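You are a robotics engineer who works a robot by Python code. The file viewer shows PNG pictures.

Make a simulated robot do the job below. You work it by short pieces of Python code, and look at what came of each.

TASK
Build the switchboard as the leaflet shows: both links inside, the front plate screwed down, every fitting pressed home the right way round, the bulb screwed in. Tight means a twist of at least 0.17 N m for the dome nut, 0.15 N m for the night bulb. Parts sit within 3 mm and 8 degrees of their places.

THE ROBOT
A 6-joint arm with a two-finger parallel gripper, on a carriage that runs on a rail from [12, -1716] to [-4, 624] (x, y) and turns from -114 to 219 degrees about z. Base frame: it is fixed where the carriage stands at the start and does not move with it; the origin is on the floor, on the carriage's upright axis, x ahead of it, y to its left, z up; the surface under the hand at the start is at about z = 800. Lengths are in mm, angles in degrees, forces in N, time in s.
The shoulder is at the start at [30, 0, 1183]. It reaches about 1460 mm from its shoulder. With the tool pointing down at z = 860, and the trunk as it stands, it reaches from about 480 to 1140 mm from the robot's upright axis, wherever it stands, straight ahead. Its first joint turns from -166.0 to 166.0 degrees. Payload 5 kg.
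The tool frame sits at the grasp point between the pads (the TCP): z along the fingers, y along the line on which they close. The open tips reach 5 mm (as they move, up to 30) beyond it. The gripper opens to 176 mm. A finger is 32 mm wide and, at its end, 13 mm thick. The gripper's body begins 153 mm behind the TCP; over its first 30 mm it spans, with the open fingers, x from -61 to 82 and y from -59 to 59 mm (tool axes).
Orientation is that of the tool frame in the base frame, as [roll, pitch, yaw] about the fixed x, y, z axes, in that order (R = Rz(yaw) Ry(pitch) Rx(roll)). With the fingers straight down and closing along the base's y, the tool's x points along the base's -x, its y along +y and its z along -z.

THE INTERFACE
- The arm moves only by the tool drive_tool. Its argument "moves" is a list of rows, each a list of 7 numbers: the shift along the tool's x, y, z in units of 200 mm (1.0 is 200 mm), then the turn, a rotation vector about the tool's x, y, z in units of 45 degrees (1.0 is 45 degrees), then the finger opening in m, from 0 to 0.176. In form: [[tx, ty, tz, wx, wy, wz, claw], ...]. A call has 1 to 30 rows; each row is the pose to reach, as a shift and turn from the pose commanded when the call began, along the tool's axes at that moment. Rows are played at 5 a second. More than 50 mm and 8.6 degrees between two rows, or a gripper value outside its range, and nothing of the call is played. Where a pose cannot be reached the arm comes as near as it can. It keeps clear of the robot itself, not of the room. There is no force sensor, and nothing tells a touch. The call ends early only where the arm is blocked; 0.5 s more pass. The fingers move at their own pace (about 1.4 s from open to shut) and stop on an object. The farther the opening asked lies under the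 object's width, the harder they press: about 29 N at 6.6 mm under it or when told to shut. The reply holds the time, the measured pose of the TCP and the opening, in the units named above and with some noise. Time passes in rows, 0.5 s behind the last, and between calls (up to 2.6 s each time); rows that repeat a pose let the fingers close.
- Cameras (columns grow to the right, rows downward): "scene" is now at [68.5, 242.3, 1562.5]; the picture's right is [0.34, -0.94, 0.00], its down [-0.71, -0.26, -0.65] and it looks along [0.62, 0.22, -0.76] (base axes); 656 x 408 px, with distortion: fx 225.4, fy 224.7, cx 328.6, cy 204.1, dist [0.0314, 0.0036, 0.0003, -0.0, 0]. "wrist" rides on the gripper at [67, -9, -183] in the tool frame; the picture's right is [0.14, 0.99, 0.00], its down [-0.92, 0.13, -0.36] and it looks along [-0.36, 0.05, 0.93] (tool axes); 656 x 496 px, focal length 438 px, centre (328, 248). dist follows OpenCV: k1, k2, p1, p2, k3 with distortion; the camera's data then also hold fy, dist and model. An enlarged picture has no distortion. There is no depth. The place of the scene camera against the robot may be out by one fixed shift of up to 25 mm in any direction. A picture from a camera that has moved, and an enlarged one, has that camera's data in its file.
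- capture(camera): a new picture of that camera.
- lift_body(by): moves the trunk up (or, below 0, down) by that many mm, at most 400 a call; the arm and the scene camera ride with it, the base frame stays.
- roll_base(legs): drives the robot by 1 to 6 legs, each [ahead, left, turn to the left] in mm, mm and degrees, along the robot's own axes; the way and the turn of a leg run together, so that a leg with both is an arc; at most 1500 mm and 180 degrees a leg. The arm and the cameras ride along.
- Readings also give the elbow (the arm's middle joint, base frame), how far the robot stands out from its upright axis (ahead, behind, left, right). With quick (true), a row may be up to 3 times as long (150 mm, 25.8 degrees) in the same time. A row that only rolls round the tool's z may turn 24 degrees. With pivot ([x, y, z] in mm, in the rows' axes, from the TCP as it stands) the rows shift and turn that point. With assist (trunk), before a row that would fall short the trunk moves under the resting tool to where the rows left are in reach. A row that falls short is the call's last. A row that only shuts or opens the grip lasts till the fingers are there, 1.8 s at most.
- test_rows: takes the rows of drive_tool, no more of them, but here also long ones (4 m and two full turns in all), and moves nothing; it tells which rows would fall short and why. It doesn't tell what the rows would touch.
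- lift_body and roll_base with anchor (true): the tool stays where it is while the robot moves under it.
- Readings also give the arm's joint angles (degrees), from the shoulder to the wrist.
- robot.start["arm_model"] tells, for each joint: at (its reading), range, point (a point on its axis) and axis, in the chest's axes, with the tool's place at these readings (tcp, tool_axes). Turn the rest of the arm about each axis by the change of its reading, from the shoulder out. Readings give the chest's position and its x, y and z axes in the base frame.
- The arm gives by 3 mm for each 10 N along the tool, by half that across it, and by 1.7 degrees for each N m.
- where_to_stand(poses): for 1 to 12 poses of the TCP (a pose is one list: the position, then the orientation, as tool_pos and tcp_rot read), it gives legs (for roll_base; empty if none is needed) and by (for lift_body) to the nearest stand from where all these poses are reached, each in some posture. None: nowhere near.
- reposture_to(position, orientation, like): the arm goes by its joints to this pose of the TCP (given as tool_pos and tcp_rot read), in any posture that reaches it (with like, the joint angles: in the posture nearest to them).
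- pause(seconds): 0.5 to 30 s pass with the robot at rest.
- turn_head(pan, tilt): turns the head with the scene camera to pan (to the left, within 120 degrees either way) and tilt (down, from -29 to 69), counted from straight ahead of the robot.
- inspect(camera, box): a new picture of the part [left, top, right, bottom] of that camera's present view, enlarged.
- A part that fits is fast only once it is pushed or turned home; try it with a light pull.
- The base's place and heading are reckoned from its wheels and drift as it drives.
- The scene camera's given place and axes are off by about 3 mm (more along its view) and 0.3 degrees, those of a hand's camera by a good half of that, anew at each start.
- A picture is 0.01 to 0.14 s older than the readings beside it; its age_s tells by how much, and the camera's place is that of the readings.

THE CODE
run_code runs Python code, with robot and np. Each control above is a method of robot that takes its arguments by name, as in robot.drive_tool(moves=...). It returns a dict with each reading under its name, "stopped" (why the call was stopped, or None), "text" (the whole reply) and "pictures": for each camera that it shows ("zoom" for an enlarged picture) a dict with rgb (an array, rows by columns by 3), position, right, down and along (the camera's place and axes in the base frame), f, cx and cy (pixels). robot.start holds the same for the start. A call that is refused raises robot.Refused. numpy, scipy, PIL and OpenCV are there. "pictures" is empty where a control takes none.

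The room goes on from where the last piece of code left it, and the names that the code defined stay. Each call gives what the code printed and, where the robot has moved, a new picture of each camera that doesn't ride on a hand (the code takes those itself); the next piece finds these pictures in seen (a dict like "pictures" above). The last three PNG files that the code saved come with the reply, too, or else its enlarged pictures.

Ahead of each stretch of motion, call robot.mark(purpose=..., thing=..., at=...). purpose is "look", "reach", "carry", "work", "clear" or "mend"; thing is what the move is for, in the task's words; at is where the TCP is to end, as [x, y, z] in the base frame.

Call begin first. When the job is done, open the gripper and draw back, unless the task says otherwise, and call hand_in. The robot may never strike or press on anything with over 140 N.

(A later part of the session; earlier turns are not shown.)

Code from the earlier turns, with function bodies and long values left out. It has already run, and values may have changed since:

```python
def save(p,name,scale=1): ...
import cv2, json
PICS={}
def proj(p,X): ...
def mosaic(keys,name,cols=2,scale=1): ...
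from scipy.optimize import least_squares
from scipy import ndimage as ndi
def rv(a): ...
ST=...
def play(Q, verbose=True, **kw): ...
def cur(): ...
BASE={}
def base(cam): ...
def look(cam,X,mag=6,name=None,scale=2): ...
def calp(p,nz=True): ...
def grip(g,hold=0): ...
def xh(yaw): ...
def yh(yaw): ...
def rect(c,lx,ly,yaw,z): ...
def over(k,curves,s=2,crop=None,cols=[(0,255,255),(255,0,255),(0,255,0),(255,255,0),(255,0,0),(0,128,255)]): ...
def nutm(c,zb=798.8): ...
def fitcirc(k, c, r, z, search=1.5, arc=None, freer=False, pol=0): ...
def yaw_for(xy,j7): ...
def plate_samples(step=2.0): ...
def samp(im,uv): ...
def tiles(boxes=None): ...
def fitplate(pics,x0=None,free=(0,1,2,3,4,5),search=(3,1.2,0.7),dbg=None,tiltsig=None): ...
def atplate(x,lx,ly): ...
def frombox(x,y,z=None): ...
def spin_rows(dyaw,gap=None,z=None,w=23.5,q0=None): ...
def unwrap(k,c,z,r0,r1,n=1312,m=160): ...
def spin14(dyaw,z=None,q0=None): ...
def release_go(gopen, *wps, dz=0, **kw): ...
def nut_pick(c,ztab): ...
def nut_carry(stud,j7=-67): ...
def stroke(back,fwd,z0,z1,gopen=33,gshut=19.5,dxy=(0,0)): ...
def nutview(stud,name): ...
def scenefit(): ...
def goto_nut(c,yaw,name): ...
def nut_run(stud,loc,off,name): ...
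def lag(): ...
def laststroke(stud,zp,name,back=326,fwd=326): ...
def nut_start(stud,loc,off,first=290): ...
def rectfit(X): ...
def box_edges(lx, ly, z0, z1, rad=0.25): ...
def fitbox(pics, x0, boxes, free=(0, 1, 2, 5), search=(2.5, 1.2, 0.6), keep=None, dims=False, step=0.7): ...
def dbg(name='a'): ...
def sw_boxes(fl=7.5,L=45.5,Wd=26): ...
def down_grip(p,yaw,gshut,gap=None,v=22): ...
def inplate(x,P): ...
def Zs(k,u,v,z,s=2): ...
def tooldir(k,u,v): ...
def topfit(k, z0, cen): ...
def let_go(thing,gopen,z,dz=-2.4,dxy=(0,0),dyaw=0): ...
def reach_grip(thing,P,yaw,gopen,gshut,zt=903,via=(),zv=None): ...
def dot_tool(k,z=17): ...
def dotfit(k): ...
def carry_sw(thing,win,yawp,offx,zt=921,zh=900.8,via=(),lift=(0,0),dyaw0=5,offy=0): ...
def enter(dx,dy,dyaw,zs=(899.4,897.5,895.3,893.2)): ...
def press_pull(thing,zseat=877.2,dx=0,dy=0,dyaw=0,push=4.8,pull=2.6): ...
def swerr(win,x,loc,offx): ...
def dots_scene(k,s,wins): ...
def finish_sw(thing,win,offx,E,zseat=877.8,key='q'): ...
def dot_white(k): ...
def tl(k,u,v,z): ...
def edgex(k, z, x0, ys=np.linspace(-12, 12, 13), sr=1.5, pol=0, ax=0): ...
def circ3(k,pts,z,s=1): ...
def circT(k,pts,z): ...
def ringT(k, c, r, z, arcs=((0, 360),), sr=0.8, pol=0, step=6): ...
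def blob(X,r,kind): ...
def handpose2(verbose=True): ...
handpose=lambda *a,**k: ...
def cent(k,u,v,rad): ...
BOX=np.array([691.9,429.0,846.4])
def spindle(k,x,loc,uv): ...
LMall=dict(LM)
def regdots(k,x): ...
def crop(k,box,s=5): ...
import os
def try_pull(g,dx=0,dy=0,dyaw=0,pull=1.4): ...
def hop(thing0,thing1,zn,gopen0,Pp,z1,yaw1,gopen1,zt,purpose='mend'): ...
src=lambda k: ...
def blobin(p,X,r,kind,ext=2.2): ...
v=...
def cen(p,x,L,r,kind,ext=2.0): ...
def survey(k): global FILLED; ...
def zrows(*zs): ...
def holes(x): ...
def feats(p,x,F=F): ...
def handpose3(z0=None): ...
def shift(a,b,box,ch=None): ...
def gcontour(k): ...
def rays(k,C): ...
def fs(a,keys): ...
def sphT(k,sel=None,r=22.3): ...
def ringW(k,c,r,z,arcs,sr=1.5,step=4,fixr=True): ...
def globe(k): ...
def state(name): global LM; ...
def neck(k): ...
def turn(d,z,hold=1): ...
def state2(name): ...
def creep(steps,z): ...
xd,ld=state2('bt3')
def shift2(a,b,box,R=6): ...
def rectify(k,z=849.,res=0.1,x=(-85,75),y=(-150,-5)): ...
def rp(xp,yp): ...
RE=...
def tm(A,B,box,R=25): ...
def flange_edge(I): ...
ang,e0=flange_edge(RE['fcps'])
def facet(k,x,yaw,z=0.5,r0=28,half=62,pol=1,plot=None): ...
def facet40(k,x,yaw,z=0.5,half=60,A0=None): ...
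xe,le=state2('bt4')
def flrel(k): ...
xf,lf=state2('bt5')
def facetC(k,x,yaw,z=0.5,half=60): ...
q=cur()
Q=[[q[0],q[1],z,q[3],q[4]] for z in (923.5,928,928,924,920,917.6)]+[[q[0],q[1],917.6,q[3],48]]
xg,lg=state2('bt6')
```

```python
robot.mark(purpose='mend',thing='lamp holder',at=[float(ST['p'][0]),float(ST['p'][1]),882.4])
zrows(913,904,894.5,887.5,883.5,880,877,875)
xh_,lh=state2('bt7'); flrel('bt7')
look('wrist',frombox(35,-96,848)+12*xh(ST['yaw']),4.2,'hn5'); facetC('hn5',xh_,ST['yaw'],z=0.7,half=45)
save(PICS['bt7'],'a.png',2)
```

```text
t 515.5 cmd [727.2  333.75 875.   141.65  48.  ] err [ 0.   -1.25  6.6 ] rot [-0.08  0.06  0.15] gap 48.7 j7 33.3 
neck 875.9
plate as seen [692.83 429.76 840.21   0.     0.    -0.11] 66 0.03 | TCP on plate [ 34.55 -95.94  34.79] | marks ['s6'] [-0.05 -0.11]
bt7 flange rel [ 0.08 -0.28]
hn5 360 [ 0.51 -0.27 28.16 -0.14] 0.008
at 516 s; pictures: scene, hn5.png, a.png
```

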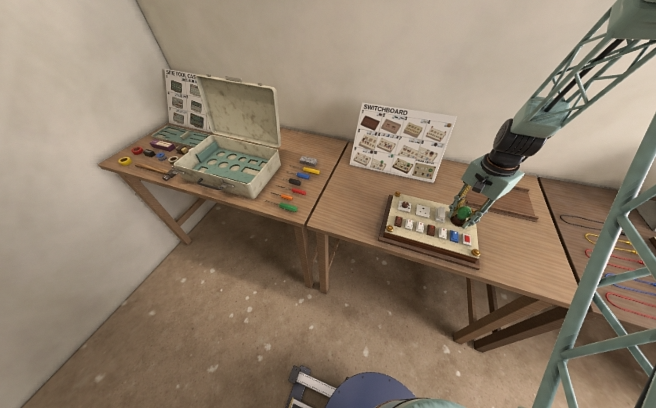

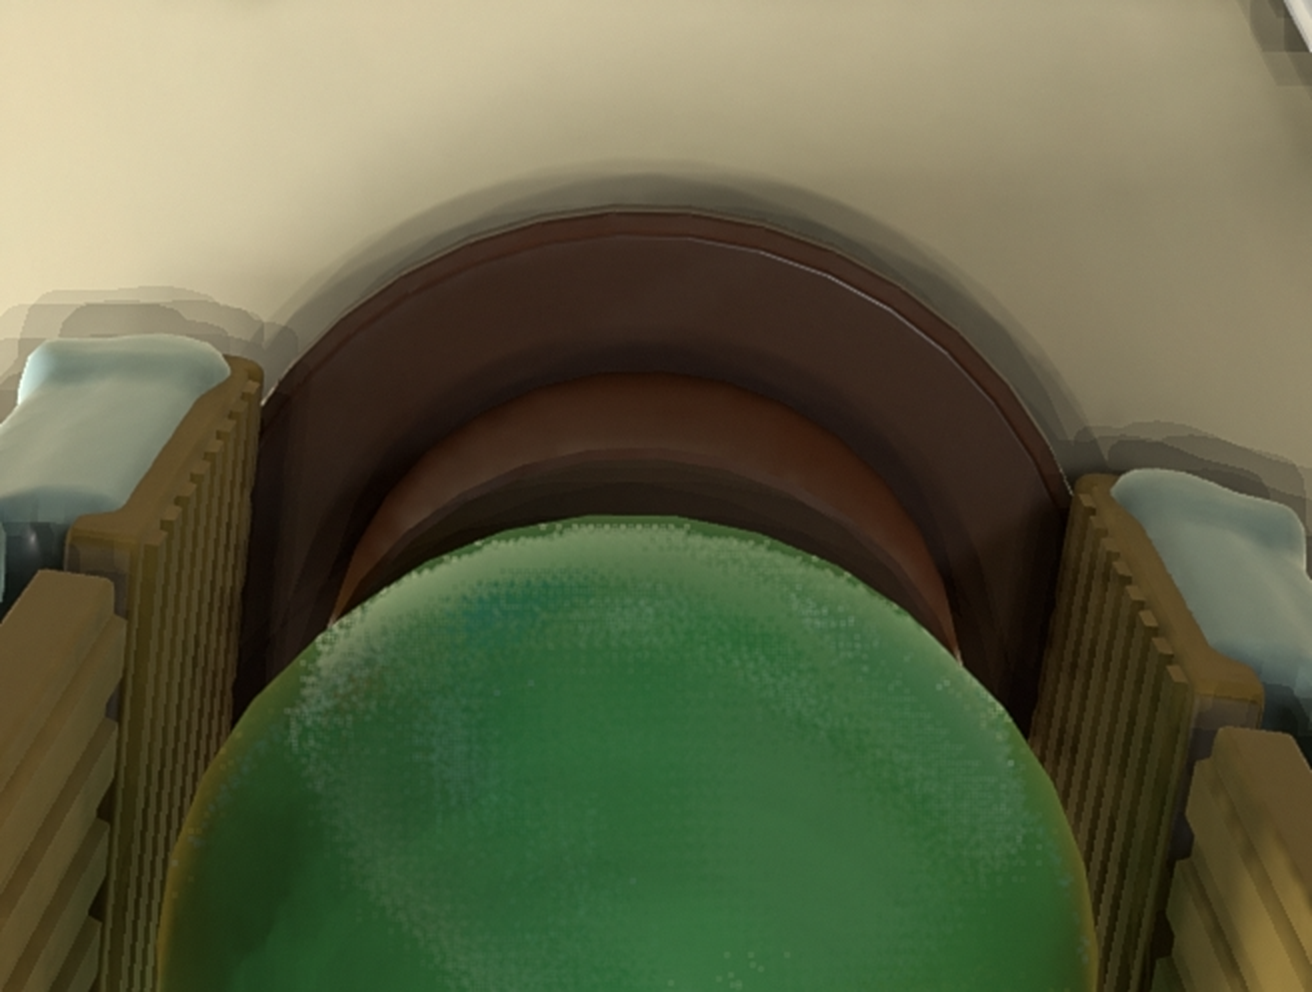

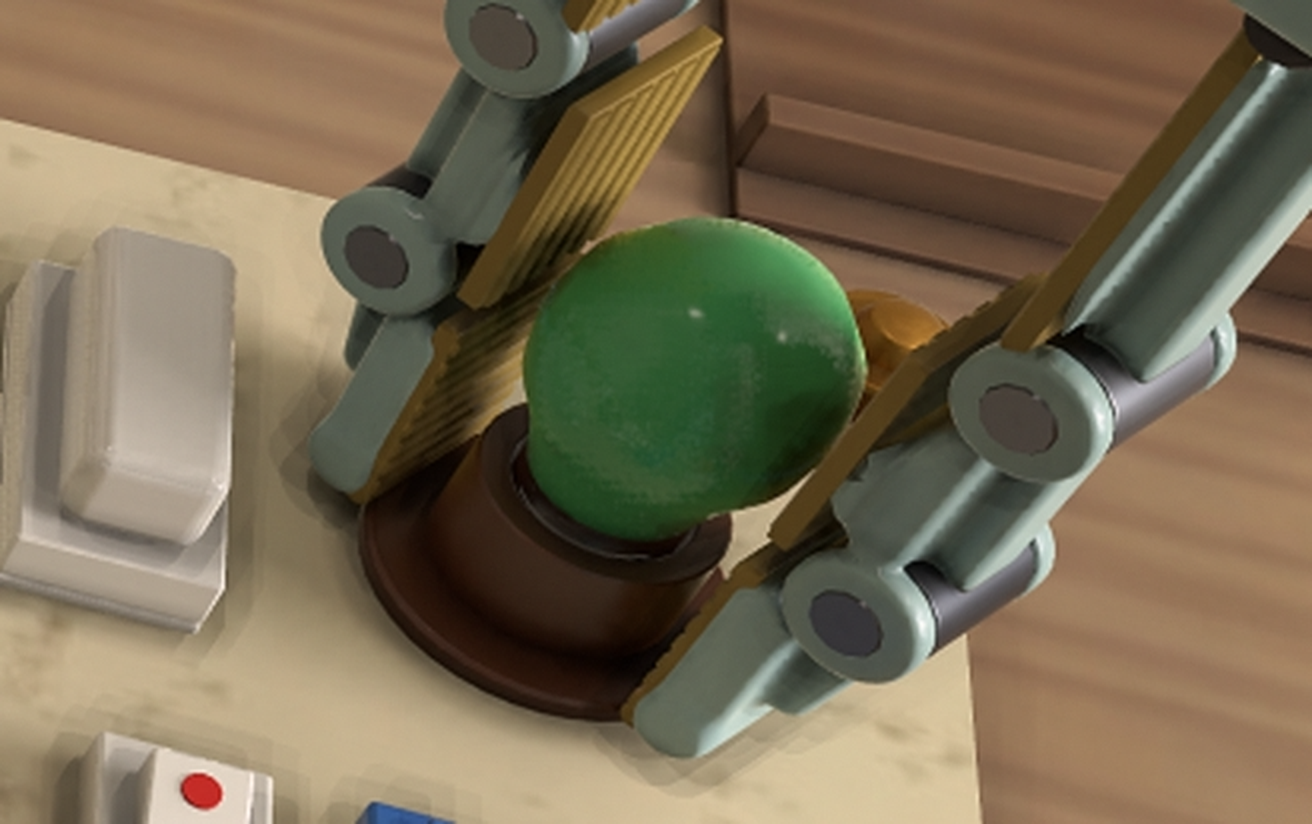

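```python
robot.mark(purpose='clear',thing='lamp holder',at=[float(ST['p'][0]),float(ST['p'][1]),917.6])
zrows(879.5,886,895,904.5,912.5,917.6)
xi,li=state2('bt8'); flrel('bt6'); flrel('bt8')
look('wrist',ST['p']+[0,0,-58]+12*xh(ST['yaw']),5,'hn6'); facetC('hn4',xg,ST['yaw'],z=0.7); facetC('hn6',xi,ST['yaw'],z=0.7); os.remove('hn6.png')
for nm,bx in (('flange',(176,275,330,366)),('rim',(255,255,360,300)),('globe',(290,105,420,135)),('carrier',(20,110,125,300))): print(nm,shift2('bt6','bt8',bx),shift2('bt1','bt8',bx))
save(PICS['bt8'],'a.png',2)
```

```text
t 517.0 cmd [727.2  333.75 917.6  141.65  48.  ] err [-1.2   0.45  1.  ] rot [-0.14 -0.02  0.15] gap 47.8 j7 33.3 
neck 875.8
plate as seen [693.   429.75 846.43   0.     0.    -0.05] 88 0.028 | TCP on plate [ 34.28 -95.97  71.17] | marks ['s5', 's6'] [-0.03 -0.08 -0.06 -0.06]
bt6 flange rel [0.23 0.15]
bt8 flange rel [ 0.1  -0.08]
hn4 480 [ 0.6  -0.26 28.16 -0.35] 0.014
hn6 480 [ 0.44 -0.3  28.18 -0.29] 0.012
flange [0.48 0.68] [-0.03 -0.05]
rim [0.84 0.58] [-0.17 -0.02]
globe [0.45 0.55] [-0.33 -0.02]
carrier [-0.04  0.07] [-0.08  0.07]
at 517 s; pictures: scene, a.png
```

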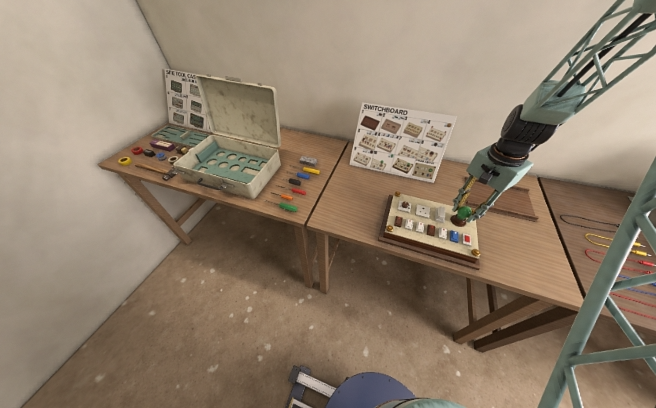

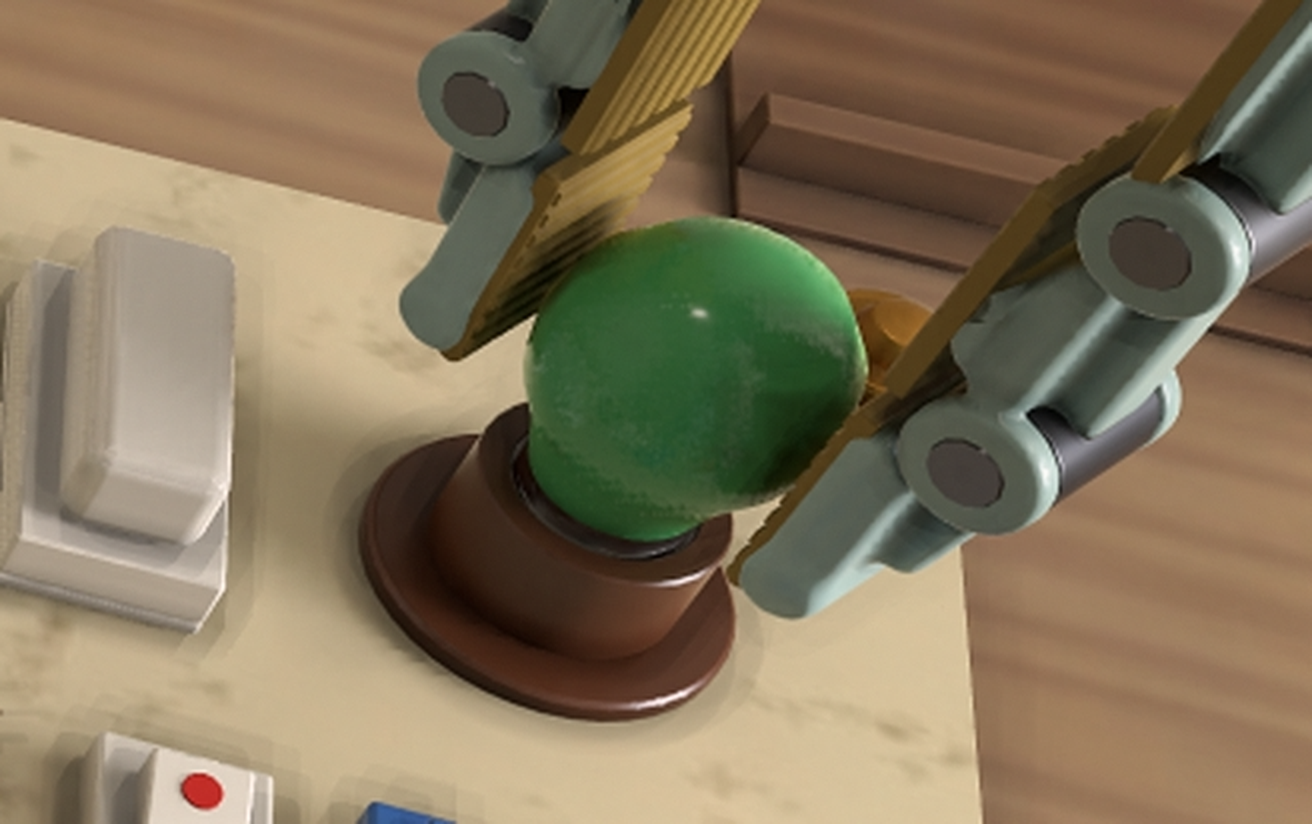

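```python
look('scene',frombox(35,108,868),12,'fin1'); look('scene',frombox(35,36,860),12,'fin2'); look('scene',frombox(-50,120,860),12,'fin3')
for f in ('fin1','fin2','fin3'): os.remove(f+'.png')
def patch(k,L,h,res=0.08):
    p=PICS[k]; q=calp(p,False); im=np.asarray(p['rgb']).astype(np.float32); gx=np.arange(h[0],-h[0],-res); gy=np.arange(h[1],-h[1],-res); GY,GX=np.meshgrid(gy,gx); X=frombox(*L[:2],BOX[2]+L[2])
    uv=proj(q,np.c_[GX.ravel()+X[0],GY.ravel()+X[1],np.full(GX.size,X[2])]).reshape(*GX.shape,2).astype(np.float32)
    if uv.min()<1 or uv[...,0].max()>im.shape[1]-1 or uv[...,1].max()>im.shape[0]-1: return None
    return np.maximum(cv2.remap(im,uv[...,0]-0.5,uv[...,1]-0.5,cv2.INTER_CUBIC),0)
def pshift(a,b,L,h,R=18,res=0.08):
    A=patch(a,L,(h[0]+R*res,h[1]+R*res)); B=patch(b,L,(h[0]+R*res,h[1]+R*res))
    if A is None or B is None: return None
    def G(I):
        a=cv2.GaussianBlur(np.sqrt(I+5),(0,0),2.5); return np.dstack([cv2.Sobel(a[...,1],cv2.CV_32F,1,0),cv2.Sobel(a[...,1],cv2.CV_32F,0,1)])
    M=cv2.matchTemplate(G(B),np.ascontiguousarray(G(A)[R:-R,R:-R]),cv2.TM_CCORR_NORMED); i,j=np.unravel_index(np.argmax(M),M.shape); g=lambda a,b,c:0.5*(a-c)/(a-2*b+c)
    if not(0<i<2*R and 0<j<2*R) or M.max()<0.8: return None
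    return np.round(-np.array([i+g(*M[i-1:i+2,j])-R,j+g(*M[i,j-1:j+2])-R])*res,2)
PT={'s1':((-41,120,16),(4.5,4.5)),'s2':((-41,80,16),(4.5,4.5)),'s3':((-41,40,16),(4.5,4.5)),'s4':((-41,0,16),(4.5,4.5)),'s1c':((-27.5,133,8),(3,3)),'s2c':((-27.5,93,8),(3,3)),
    'rg1':((28.6,125,9),(3,3)),'rgc':((10.5,132.5,8),(4,4)),'rg5':((28.6,91,9),(4.5,4.5)),'mark':((44,108,23),(5,3)),'soE':((47,36,9),(5.5,5.5)),'sob':((25,45.7,9),(4.5,4.5)),'soa':((25,26.3,9),(4.5,4.5)),'soc':((7.5,61.5,8),(4,4)),
    'nutF':((96,146,9),(10,10)),'nutN':((-96,146,9),(10,10)),'fb':((4,-12,12),(4,4)),'fc':((10,-28,28),(4,13))}
for a,b in (('Sreg_now','fin1'),('knz','fin1'),('t2a','fin2'),('t1a','fin3'),('knz','t2a')):
    print(a,b,{k:tuple(v.tolist()) for k,(L,h) in PT.items() if (v:=pshift(a,b,L,h)) is not None})
mosaic(['fin1','fin2','fin3','knz'],'a',cols=2)
```

```text
Sreg_now fin1 {'s1': (0.01, 0.08), 's1c': (0.03, 0.11), 's2c': (0.05, 0.05), 'rg1': (0.06, 0.14), 'rgc': (0.22, 0.1), 'soE': (0.1, 0.14), 'sob': (0.1, 0.13), 'soa': (0.11, 0.13), 'soc': (0.38, 0.09)}
knz fin1 {'s1': (-0.04, 0.04), 's1c': (-0.02, 0.03), 's2c': (0.03, -0.0), 'rg1': (-0.03, 0.08), 'rgc': (0.22, 0.03), 'mark': (0.02, 0.05), 'soE': (0.03, 0.08), 'sob': (0.03, 0.07), 'soa': (0.04, 0.07), 'soc': (0.33, 0.03)}
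t2a fin2 {'s1': (-0.07, 0.02), 's2': (-0.04, 0.07), 's3': (-0.05, 0.07), 's2c': (-0.0, 0.03), 'rg1': (-0.09, 0.08), 'rg5': (-0.09, 0.1), 'mark': (-0.03, 0.1), 'soc': (-0.04, 0.11), 'fb': (0.1, 0.03), 'fc': (0.09, 0.1)}
t1a fin3 {'s2': (0.03, 0.15), 's3': (0.06, 0.19), 'soE': (0.0, 0.23), 'sob': (0.01, 0.25), 'soc': (0.07, 0.22), 'nutN': (0.01, 0.15)}
knz t2a {'s1': (0.08, -0.02), 's2c': (0.05, -0.12), 'rg1': (0.08, -0.09), 'mark': (-0.04, -0.13), 'soc': (0.53, -0.22)}
at 517 s; pictures: a.png
```

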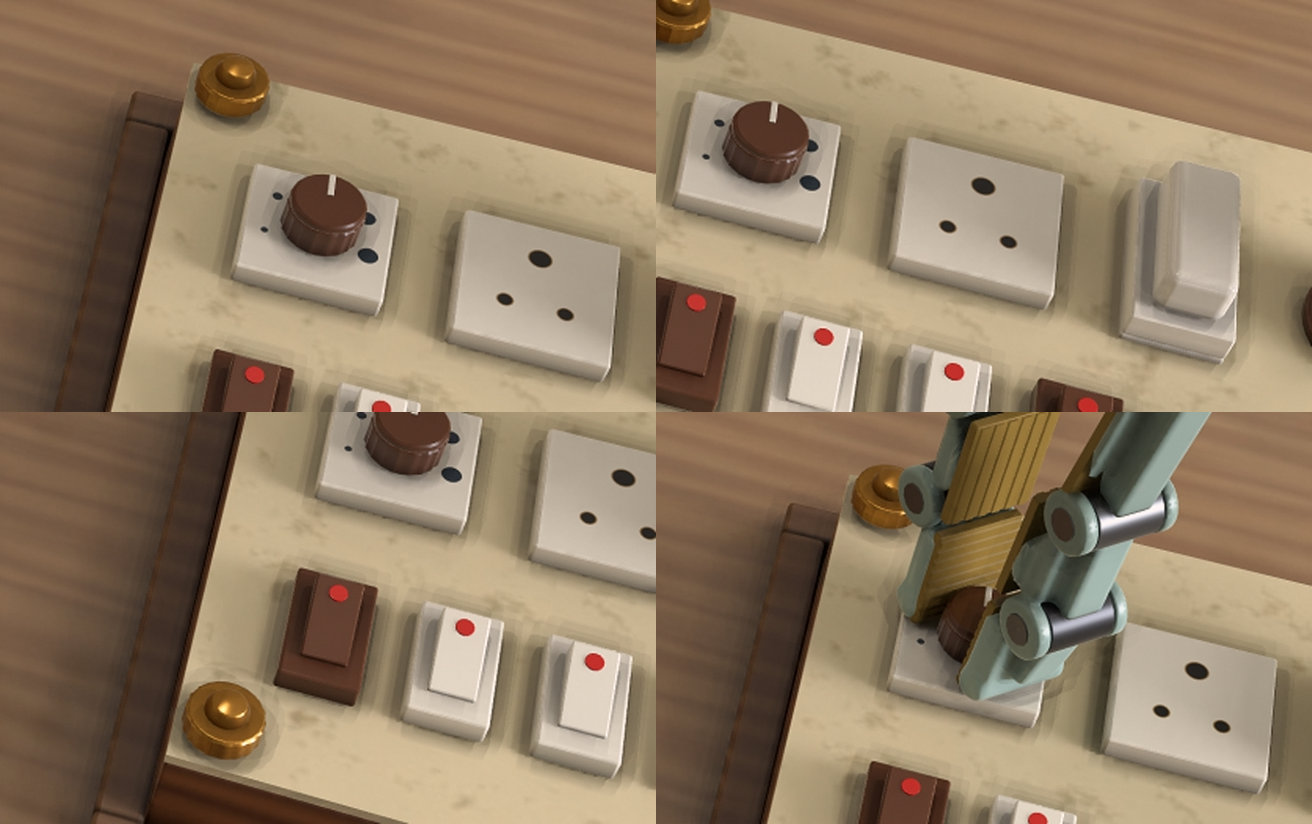

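```python
look('scene',frombox(35,-28,868),12,'fin4'); look('scene',frombox(-50,-60,860),12,'fin5')
for f in ('fin4','fin5'): os.remove(f+'.png')
PT2={'s3':PT['s3'],'s4':PT['s4'],'s5':((-41,-40,16),(4.5,4.5)),'soE':PT['soE'],'soa':PT['soa'],'sob':PT['sob'],'fbL':((4,-12,6),(7,4)),'fbR':((4,-44,6),(7,4)),'fbB':((4,-28,3),(4,12)),'fcL':((8,-17,20),(7,4)),'fcR':((8,-39,20),(7,4)),'fcN':((8,-28,20),(8,8))}
for a,b in (('fcrs','fin4'),('fcrs','fcfin'),('fcps','fin4'),('fbps','fin4'),('fcfin','fin4')):
    print(a,PICS[a]['shot'],b,{k:tuple(v.tolist()) for k,(L,h) in PT2.items() if (v:=pshift(a,b,L,h)) is not None})
# black link, base frame patches
def patchW(k,X,h,res=0.08):
    p=PICS[k]; q=calp(p,False); im=np.asarray(p['rgb']).astype(np.float32); gx=np.arange(h[0],-h[0],-res); gy=np.arange(h[1],-h[1],-res); GY,GX=np.meshgrid(gy,gx)
    uv=proj(q,np.c_[GX.ravel()+X[0],GY.ravel()+X[1],np.full(GX.size,X[2])]).reshape(*GX.shape,2).astype(np.float32)
    return np.maximum(cv2.remap(im,uv[...,0]-0.5,uv[...,1]-0.5,cv2.INTER_CUBIC),0)
mosaic([np.clip(patchW(k,[680,488,814],(26,42),0.1)**0.8*3.6,0,255) for k in ('S8a','S9a','S12a','S17a')],'a',cols=2)
mosaic(['fcrs','fin4','fin5','fcfin'],'b',cols=2)
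```

```text
fcrs S152 fin4 {'s3': (0.03, 0.08), 's4': (0.08, 0.09), 'soE': (0.05, 0.04), 'soa': (0.05, 0.05), 'sob': (0.05, 0.04), 'fbL': (0.04, 0.02), 'fbR': (-0.03, 0.07), 'fbB': (0.05, 0.16), 'fcL': (0.1, 0.05), 'fcR': (-0.06, 0.09), 'fcN': (0.07, 0.02)}
fcrs S152 fcfin {'s3': (-0.13, -0.16), 's4': (-0.06, -0.16), 'soE': (-0.12, -0.18), 'soa': (-0.1, -0.17), 'sob': (-0.13, -0.19), 'fbL': (-0.12, -0.18), 'fbR': (-0.0, -0.23), 'fbB': (-0.14, 0.55), 'fcL': (-0.07, -0.23), 'fcR': (-0.04, -0.19), 'fcN': (-0.15, -0.14)}
fcps S149 fin4 {'s3': (0.0, -0.07), 's4': (0.02, -0.08), 'soE': (0.02, -0.1), 'soa': (0.02, -0.09), 'sob': (0.03, -0.09), 'fbL': (0.02, -0.08), 'fbR': (0.03, -0.08), 'fbB': (-0.02, 0.13)}
fbps S139 fin4 {'s3': (0.09, 0.09), 'soE': (0.11, 0.04), 'soa': (0.09, 0.04), 'sob': (0.09, 0.04), 'fbL': (0.06, -0.08), 'fbR': (0.05, 0.07)}
fcfin S155 fin4 {'s3': (0.15, 0.21), 's4': (0.1, 0.15), 'soE': (0.16, 0.21), 'soa': (0.15, 0.22), 'sob': (0.17, 0.22), 'fbL': (0.16, 0.18), 'fbR': (0.13, 0.23), 'fbB': (0.17, -0.24), 'fcL': (0.21, 0.23), 'fcR': (0.1, 0.23), 'fcN': (0.21, 0.14)}
at 517 s; pictures: a.png, b.png
```

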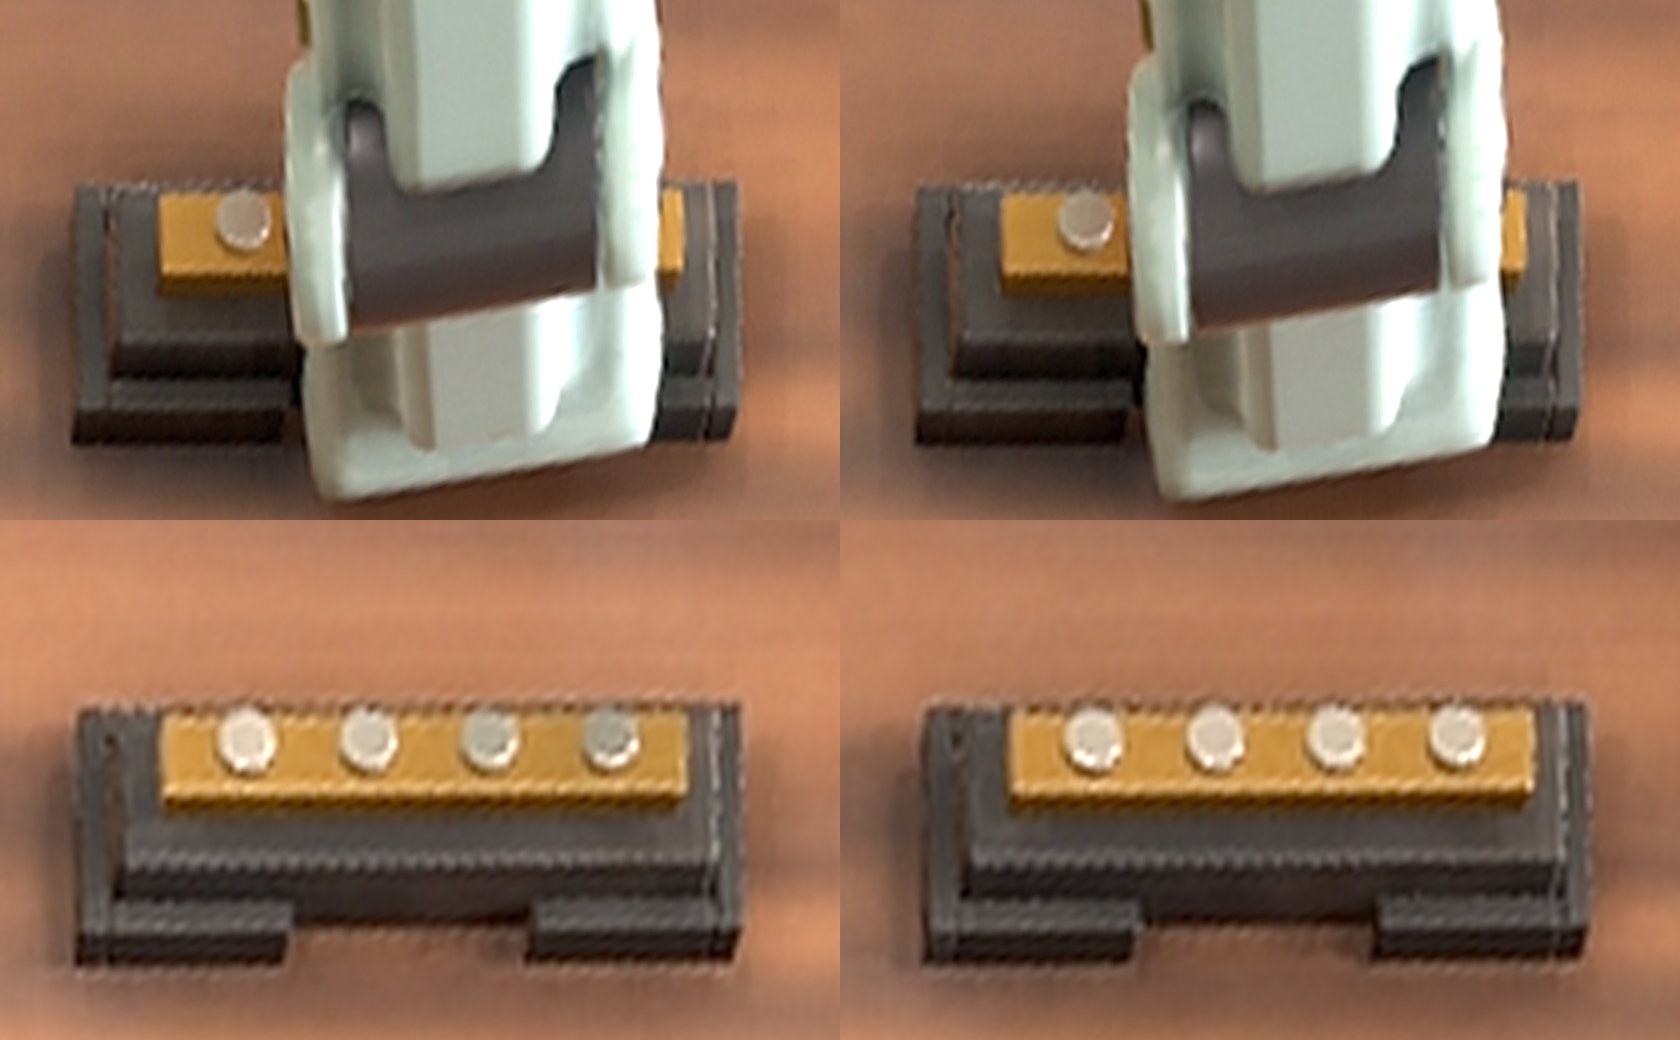

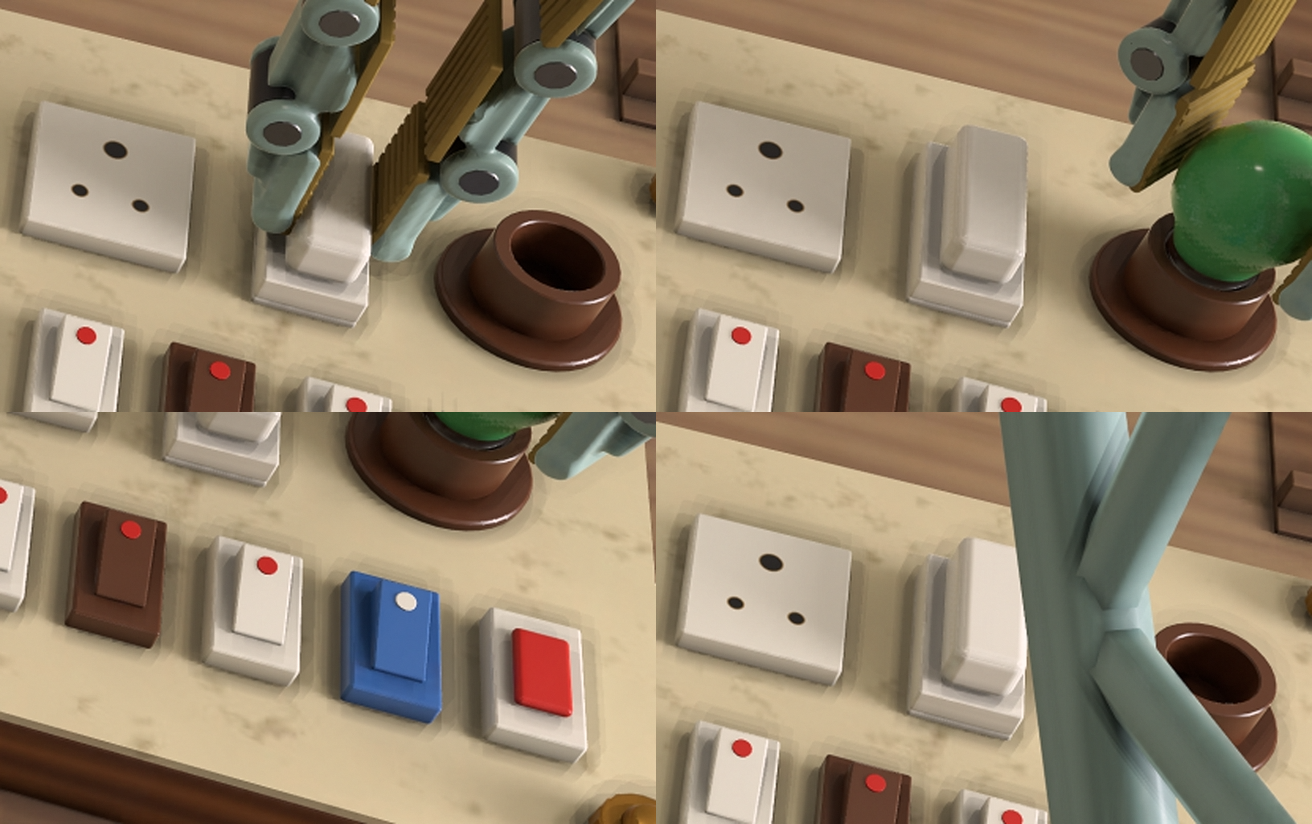

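```python
def tmb(A,B,box,R=12,res=0.1):
    l,t,r,b=box
    def G(I):
        a=cv2.GaussianBlur(np.sqrt(I+5),(0,0),4); return np.dstack([cv2.Sobel(a[...,c],cv2.CV_32F,dx,1-dx) for c in (0,2) for dx in (0,1)])
    M=cv2.matchTemplate(np.ascontiguousarray(G(B)[t-R:b+R,l-R:r+R]),np.ascontiguousarray(G(A)[t:b,l:r]),cv2.TM_CCORR_NORMED); i,j=np.unravel_index(np.argmax(M),M.shape); g=lambda a,b,c:0.5*(a-c)/(a-2*b+c)
    return np.round(-np.array([i+g(*M[i-1:i+2,j])-R,j+g(*M[i,j-1:j+2])-R])*res,2)
PW={k:patchW(k,[680,488,814],(26,42),0.1) for k in ('S7a','S8a','S9a','S12a','S15b','S17a')}
for ref in ('S9a','S8a'):
  for k in ('S8a','S9a','S12a','S15b','S17a'):
    if k==ref: continue
    s=tmb(PW[ref],PW[k],(145,205,205,310)); s2=tmb(PW[ref],PW[k],(668,205,700,300)); cL=tmb(PW[ref],PW[k],(55,385,270,462)); cR=tmb(PW[ref],PW[k],(680,395,760,460))
    print(ref,k,'strip L',s,'clip L',cL,'rel',np.round(s-cL,2),'| strip R',s2,'clip R',cR,'rel',np.round(s2-cR,2))
# the row of fittings: flange corners should lie on one line, 40 mm apart
p=look('wrist',frombox(-45,-100,858),2.6,'row'); 
LM={k:LMall[k] for k in ('s5','s6')}
for s,y in (('s5',-40),('s6',-80),('s7',-120)):
    pp=look('wrist',frombox(-50,y,854),5); PICS['r'+s]=pp
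mosaic(['rs5','rs6','rs7','row'],'a',cols=2); os.remove('row.png')
```

```text
S9a S8a strip L [-0.01  0.19] clip L [0.07 0.26] rel [-0.08 -0.07] | strip R [0.09 0.21] clip R [0.09 0.2 ] rel [0.   0.01]
S9a S12a strip L [-0.23  0.09] clip L [-0.03 -0.03] rel [-0.2   0.12] | strip R [-0.32 -0.08] clip R [ 0.02 -0.11] rel [-0.34  0.03]
S9a S15b strip L [-0.14 -0.58] clip L [-0.02 -0.65] rel [-0.12  0.07] | strip R [-0.08 -0.62] clip R [ 0.06 -0.74] rel [-0.14  0.12]
S9a S17a strip L [-0.05 -0.78] clip L [ 0.11 -0.81] rel [-0.16  0.03] | strip R [ 0.07 -0.83] clip R [ 0.21 -0.9 ] rel [-0.14  0.07]
S8a S9a strip L [ 0.01 -0.19] clip L [-0.07 -0.26] rel [0.08 0.07] | strip R [-0.1  -0.22] clip R [-0.09 -0.2 ] rel [-0.01 -0.02]
S8a S12a strip L [-0.23 -0.06] clip L [-0.11 -0.28] rel [-0.12  0.22] | strip R [-0.42 -0.34] clip R [-0.05 -0.32] rel [-0.37 -0.02]
S8a S15b strip L [-0.13 -0.75] clip L [-0.1 -0.9] rel [-0.03  0.15] | strip R [-0.18 -0.86] clip R [-0.02 -0.94] rel [-0.16  0.08]
S8a S17a strip L [-0.04 -0.96] clip L [ 0.03 -1.06] rel [-0.07  0.1 ] | strip R [-0.05 -1.07] clip R [ 0.14 -1.1 ] rel [-0.19  0.03]
at 517 s; pictures: a.png
```

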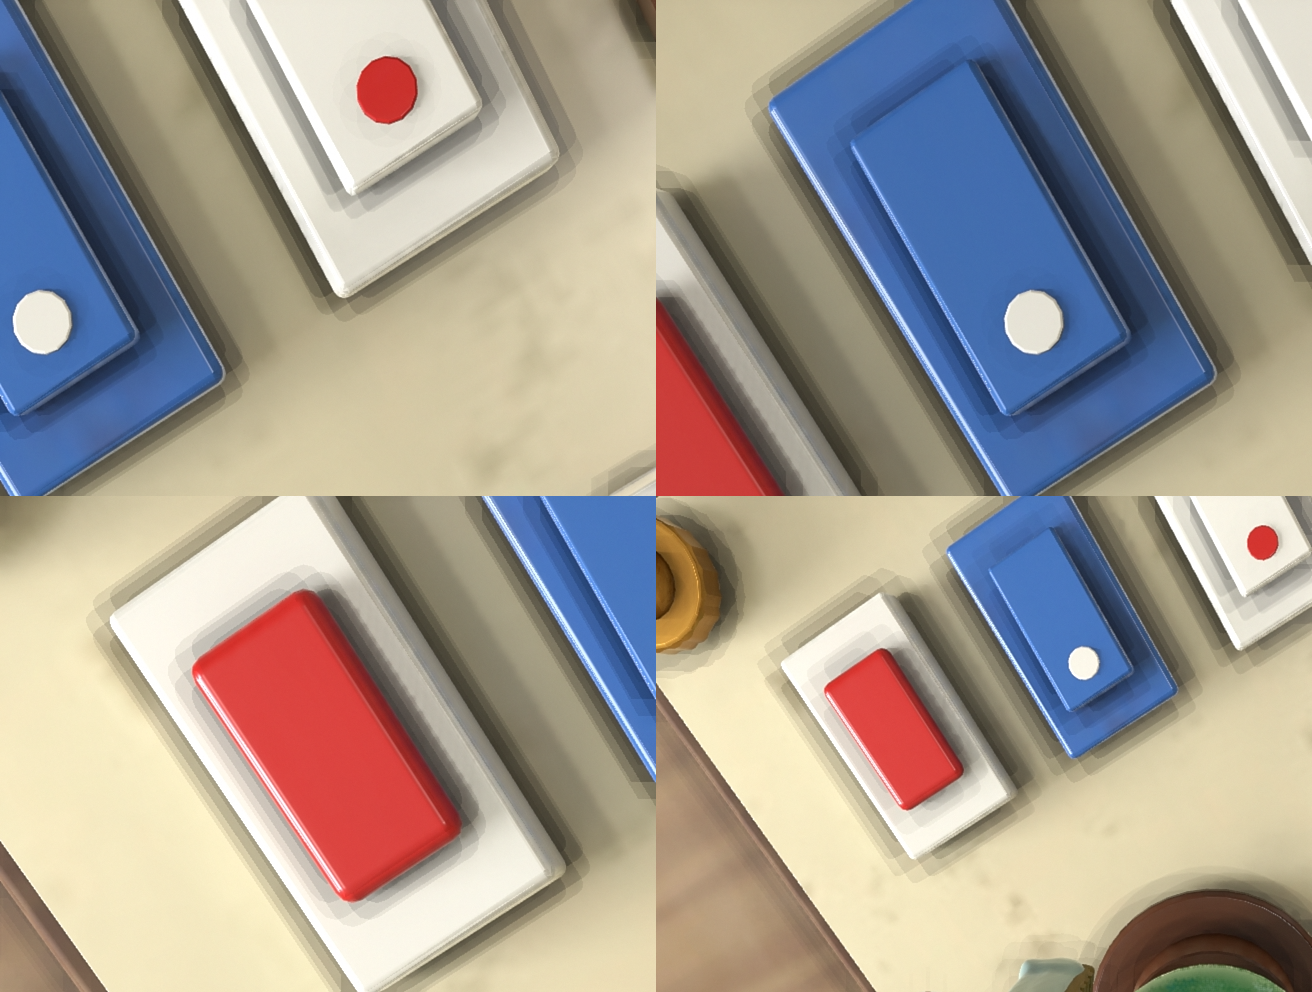

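```python
def screws(k,y0):
    I=patchW(k,[680,y0,817.6],(26,42),0.1); v=cv2.GaussianBlur(I[...,2],(0,0),5); m=(v>0.5*(np.percentile(v,99.5)+55))&(I[...,2]>0.62*I[...,0]); m[330:]=0; m[:170]=0
    m=ndi.binary_fill_holes(ndi.binary_opening(m,iterations=8)); lab,n=ndi.label(m); C=[ndi.center_of_mass(lab==i) for i in range(1,n+1) if 1200<(lab==i).sum()<4500]
    C=np.array(sorted(C,key=lambda c:c[1])); return np.c_[680+26-C[:,0]*0.1,y0+42-C[:,1]*0.1]
def clipedges(k,y0):
    I=patchW(k,[680,y0,806.4],(30,44),0.1)[...,0]; out=[]
    for c0,c1 in ((130,280),(600,740)):
        pr=ndi.gaussian_filter1d(np.median(I[:,c0:c1],1),4,order=1); j=380+np.argmax(pr[380:470]); out.append(680+30-j*0.1)
    pr=ndi.gaussian_filter1d(np.median(I[330:390],0),4,order=1); return out,y0+44-np.argmin(pr[40:200])*0.1-4,y0+44-(700+np.argmax(pr[700:860]))*0.1
for k,ys in (('S12a',(488,)),('S15b',(488,)),('S17a',(487.2,367.2))):
    for y0 in ys:
        S=screws(k,y0); xe_,yl,yr=clipedges(k,y0); print(k,y0,len(S),'screw mean',np.round(S.mean(0),2),'slope deg',round(np.degrees(np.polyfit(S[:,1],S[:,0],1)[0]),2),'clip x',np.round(xe_,2),'ends',round(yl,2),round(yr,2),'| dx',round(S[:,0].mean()-np.mean(xe_),2),'dy',round(S[:,1].mean()-(yl+yr)/2,2))
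mosaic([np.clip(patchW('S17a',[680,y,812],(26,44),0.1)**0.8*3.6,0,255) for y in (487.2,367.2)],'a',cols=2)
# indicator and blue switch: flange edges in plate coordinates
def edge(p,x,L0,n,t,half,z):
    q=calp(p,False); im=np.asarray(p['rgb']).astype(np.float32); R=rv([0,0,x[5]]); o=np.arange(-1.2,1.2,0.02); E=[]
    for a in np.linspace(-half,half,21):
        L=np.c_[np.array(L0)+np.outer(o,n)+a*np.array(t),np.full(len(o),z)]; P=samp(im,proj(q,x[:3]+L@R.T)[None])[0]; g=ndi.gaussian_filter1d(P[:,2],4,order=1); E.append((a,o[np.argmin(g[8:-8])+8]))
    E=np.array(E); f=least_squares(lambda c:c[0]+c[1]*E[:,0]-E[:,1],[0,0],loss='soft_l1',f_scale=0.02).x; return round(f[0],2),round(np.degrees(f[1]),2)
for s,y in (('s5',-40),('s6',-80),('s7',-120)):
    print(s,'far end',edge(PICS['r'+s],xi,(-27.5,y),(1,0),(0,1),10,7.3),'-y side',edge(PICS['r'+s],xi,(-42,y-13),(0,-1),(1,0),12,7.3))
```

```text
S12a 488 4 screw mean [681.01 487.63] slope deg 0.35 clip x [667.5 667.9] ends 521.7 454.1 | dx 13.31 dy -0.27
S15b 488 4 screw mean [681.15 487.27] slope deg -0.55 clip x [667.5 667.9] ends 521.2 455.7 | dx 13.45 dy -1.18
S17a 487.2 4 screw mean [681.3  487.08] slope deg -0.57 clip x [667.7 668.1] ends 521.0 453.5 | dx 13.4 dy -0.17
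S17a 367.2 4 screw mean [682.32 366.68] slope deg -0.43 clip x [668.7 669. ] ends 401.0 334.8 | dx 13.47 dy -1.22
s5 far end (np.float64(0.17), np.float64(0.17)) -y side (np.float64(0.23), np.float64(0.18))
s6 far end (np.float64(0.57), np.float64(-0.06)) -y side (np.float64(0.14), np.float64(-0.08))
s7 far end (np.float64(0.43), np.float64(-0.11)) -y side (np.float64(0.39), np.float64(-0.04))
at 517 s; pictures: a.png
```

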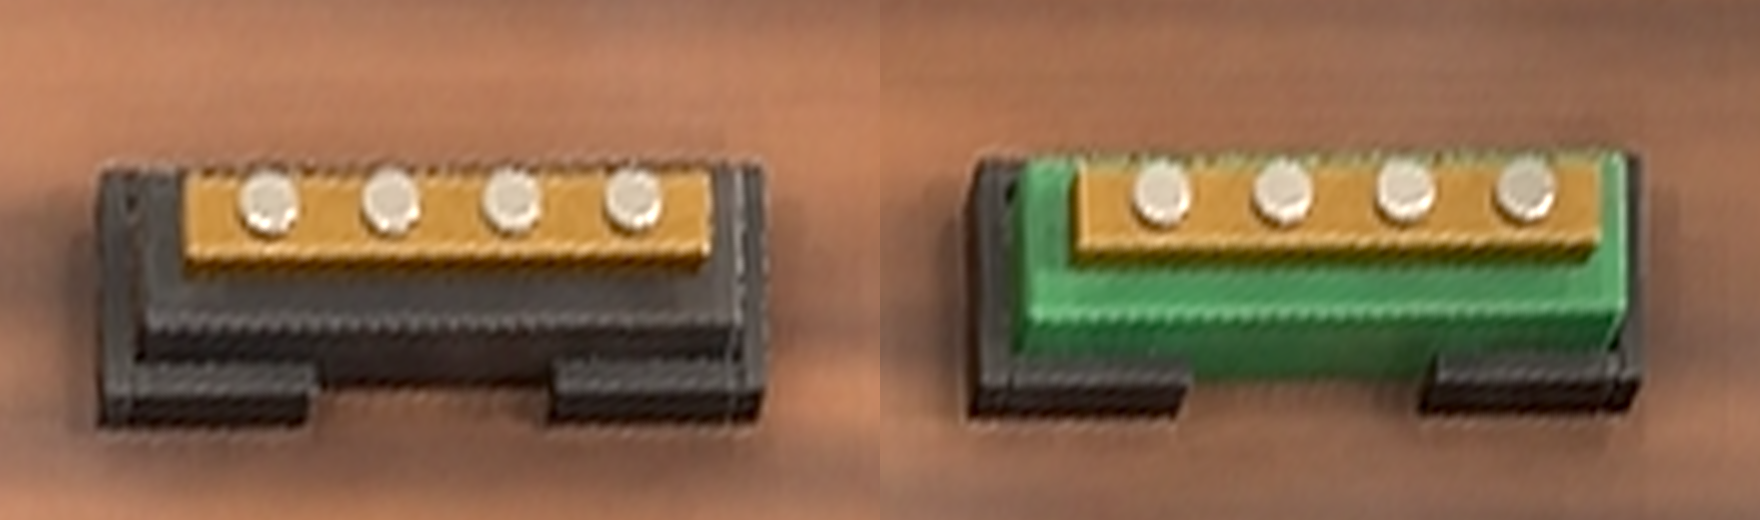

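```python
look('wrist',ST['p']+[0,0,-22],3.6,'bu7'); s,_=sphT('bu7'); print(s); os.remove('bu7.png')
q=cur(); q[:2]+=np.clip(s[1],-0.6,0.6)*yh(q[3])[:2]*0.7
robot.mark(purpose='mend',thing='lamp holder',at=[float(q[0]),float(q[1]),917.0])
q1=q.copy(); q1[4]=41.3; q2=q1.copy(); q2[2]-=1.0; q2[3]-=0.3; q3=q2.copy(); q3[3]-=0.25
play([q,q1,q2,q3,q3])
xj,lj=state2('bt9'); print('hand really turned',round(-0.55-(xj[5]-xi[5]),2),'of -0.55')
look('wrist',ST['p']+[0,0,-58]+12*xh(ST['yaw']),5,'hn7'); facetC('hn6',xi,141.65,z=0.7); facetC('hn7',xj,ST['yaw'],z=0.7); os.remove('hn7.png')
for nm,bx in (('flange',(176,275,330,366)),('carrier',(20,110,125,300))): print(nm,shift2('bt8','bt9',bx))
save(PICS['bt9'],'a.png',1)
```

```text
[-0.18  0.33 15.09]
t 518.3 cmd [727.34 333.93 916.6  141.1   41.3 ] err [ 0.76 -1.53  1.6 ] rot [-0.23  0.19  0.3 ] gap 44.2 j7 33.9 
neck 875.85
plate as seen [693.47 429.91 846.02   0.     0.    -0.28] 84 0.029 | TCP on plate [ 34.35 -95.81  70.58] | marks ['s5', 's6'] [-0.12 -0.29 -0.09 -0.24]
hand really turned -0.32 of -0.55
hn6 480 [ 0.44 -0.3  28.18 -0.29] 0.012
hn7 480 [ 0.38 -0.39 28.17 -0.51] 0.013
flange [-0.65 -0.32]
carrier [-0.75 -0.3 ]
at 518 s; pictures: scene, a.png
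```

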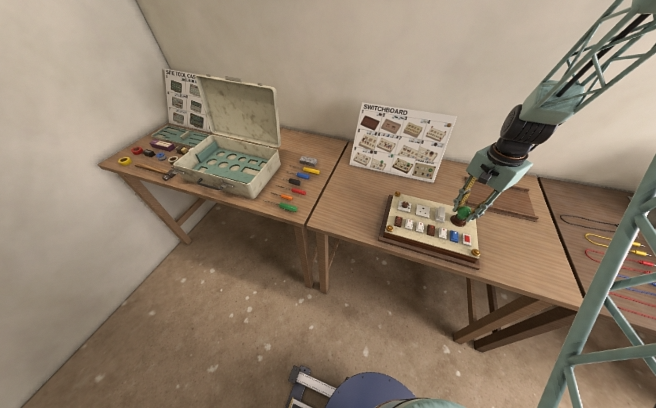

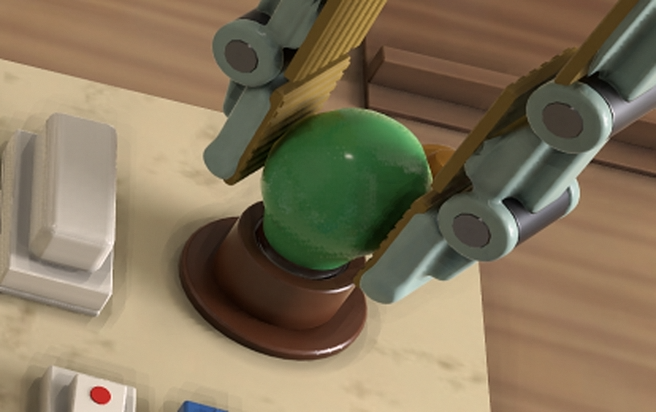

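```python
robot.mark(purpose='clear',thing='night bulb',at=[float(ST['p'][0]),float(ST['p'][1]),float(ST['p'][2])])
grip(56)
xk,lk=state2('bt10')
look('wrist',ST['p']+[0,0,-58]+12*xh(ST['yaw']),5,'hn8'); facetC('hn8',xk,ST['yaw'],z=0.7); os.remove('hn8.png')
for nm,bx in (('flange',(176,275,330,366)),('globe',(290,105,420,135)),('carrier',(20,110,125,300))): print(nm,shift2('bt8','bt10',bx),shift2('bt9','bt10',bx))
save(PICS['bt10'],'a.png',1)
```

```text
t 518.9 cmd [727.34 333.93 916.6  141.1   56.  ] err [-0.24 -0.33  1.3 ] rot [-0.11  0.34 -0.2 ] gap 56.4 j7 34.5 
neck 875.9
plate as seen [692.73 429.44 847.2    0.     0.     0.19] 88 0.04 | TCP on plate [ 34.29 -95.63  69.4 ] | marks ['s5', 's6'] [-0.12 -0.34 -0.1  -0.26]
hn8 480 [ 0.36 -0.41 28.16 -0.59] 0.012
flange [ 0.44 -0.09] [1.12 0.19]
globe [1.61 0.23] [5.43 1.79]
carrier [ 0.31 -0.04] [1.18 0.16]
at 519 s; pictures: scene, a.png
```

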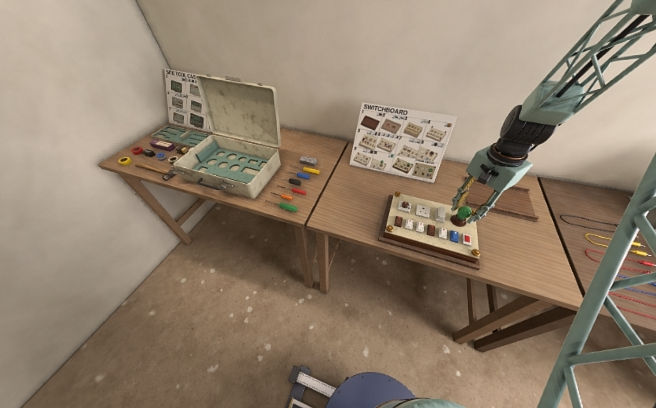

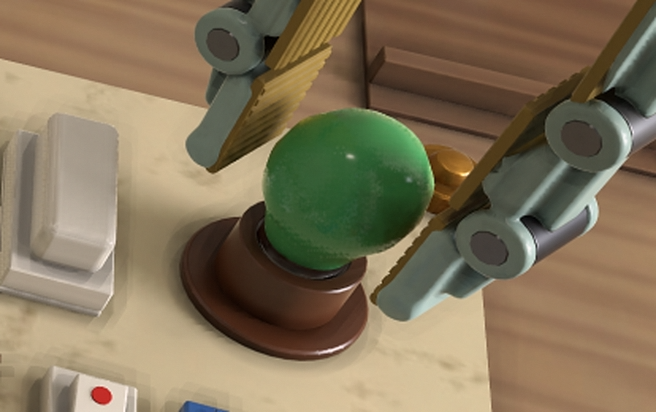

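```python
for s,y in (('s5',-40),('s6',-80),('s7',-120)): PICS['q'+s]=look('wrist',frombox(-50,y,854),5)
def patchX(k,x,L,h,res=0.04):
    p=PICS[k] if isinstance(k,str) else k; q=calp(p,False); im=np.asarray(p['rgb']).astype(np.float32); gx=np.arange(h,-h,-res); GY,GX=np.meshgrid(gx,gx); R=rv([0,0,x[5]])
    X=x[:3]+np.c_[GX.ravel()+L[0],GY.ravel()+L[1],np.full(GX.size,L[2])]@R.T; uv=proj(q,X).reshape(*GX.shape,2).astype(np.float32)
    if uv.min()<1 or uv[...,0].max()>im.shape[1]-1 or uv[...,1].max()>im.shape[0]-1: return None
    return np.maximum(cv2.remap(im,uv[...,0]-0.5,uv[...,1]-0.5,cv2.INTER_CUBIC),0)
def psX(a,xa,b,xb,L,h,R=20,res=0.04):
    A=patchX(a,xa,L,h+R*res);B=patchX(b,xb,L,h+R*res)
    if A is None or B is None: return None
    def G(I):
        a=cv2.GaussianBlur(np.sqrt(I+5),(0,0),3); return np.dstack([cv2.Sobel(a[...,c],cv2.CV_32F,dx,1-dx) for c in (0,2) for dx in (0,1)])
    M=cv2.matchTemplate(G(B),np.ascontiguousarray(G(A)[R:-R,R:-R]),cv2.TM_CCORR_NORMED); i,j=np.unravel_index(np.argmax(M),M.shape); g=lambda a,b,c:0.5*(a-c)/(a-2*b+c)
    if not(0<i<2*R and 0<j<2*R): return None
    return -np.array([i+g(*M[i-1:i+2,j])-R,j+g(*M[i,j-1:j+2])-R])*res,M.max()
FE=[('s5',(-41,-40,16.2),4.2),('s6',(-40.7,-80,16.2),4.2),('s7',(-36,-128,13),3),('s7',(-64,-128,13),3),('s7',(-36,-112,13),3),('s6',(-27.5,-93,8),3),('s6',(-27.5,-67,8),3),('s6',(-72.5,-93,8),3),('s7',(-72.5,-133,8),3)]
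D=[]
for s,L,h in FE:
    r=psX('r'+s,xi,'q'+s,xk,L,h)
    if r is not None: D.append((*L,*r[0])); print(s,L,np.round(r[0],3),round(r[1],2))
nb=psX(BASE[PICS['hn6']['shot']],xi,base('wrist'),xk,(96,-146,9),13); print('nut',nb)
fbb=psX(BASE[PICS['hn6']['shot']],xi,base('wrist'),xk,(6,-42,12),7); print('fuse',fbb)
D=np.array(D); M=np.zeros((2*len(D),4)); M[0::2,0]=1;M[1::2,1]=1; M[0::2,2]=-(D[:,1]+96);M[1::2,2]=D[:,0]-35; M[0::2,3]=D[:,0]-35;M[1::2,3]=D[:,1]+96
c=np.linalg.lstsq(M,D[:,3:5].ravel(),rcond=None)[0]; print('frame shift at holder',np.round(c[:2],3),'rot deg',round(np.degrees(c[2]),3),'scale',round(c[3],4),'res',np.abs(M@c-D[:,3:5].ravel()).max().round(3))
mosaic(['hn6','hn8'],'a',cols=2)
```

```text
s5 (-41, -40, 16.2) [-0.09 -0.26] 0.99
s6 (-40.7, -80, 16.2) [-0.04 -0.2 ] 1.0
s7 (-36, -128, 13) [ 0.01 -0.09] 0.99
s7 (-64, -128, 13) [ 0.08 -0.08] 0.99
s7 (-36, -112, 13) [ 0.01 -0.13] 0.98
s6 (-27.5, -67, 8) [-0.04 -0.18] 0.98
s6 (-72.5, -93, 8) [ 0.06 -0.17] 0.99
s7 (-72.5, -133, 8) [ 0.12 -0.07] 0.99
nut (array([-0.  , -0.06]), np.float32(0.8940059))
fuse (array([-0.24, -0.07]), np.float32(0.87485623))
frame shift at holder [-0.17 -0.06] rot deg 0.06 scale -0.0022 res 0.027
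at 519 s; pictures: a.png
```

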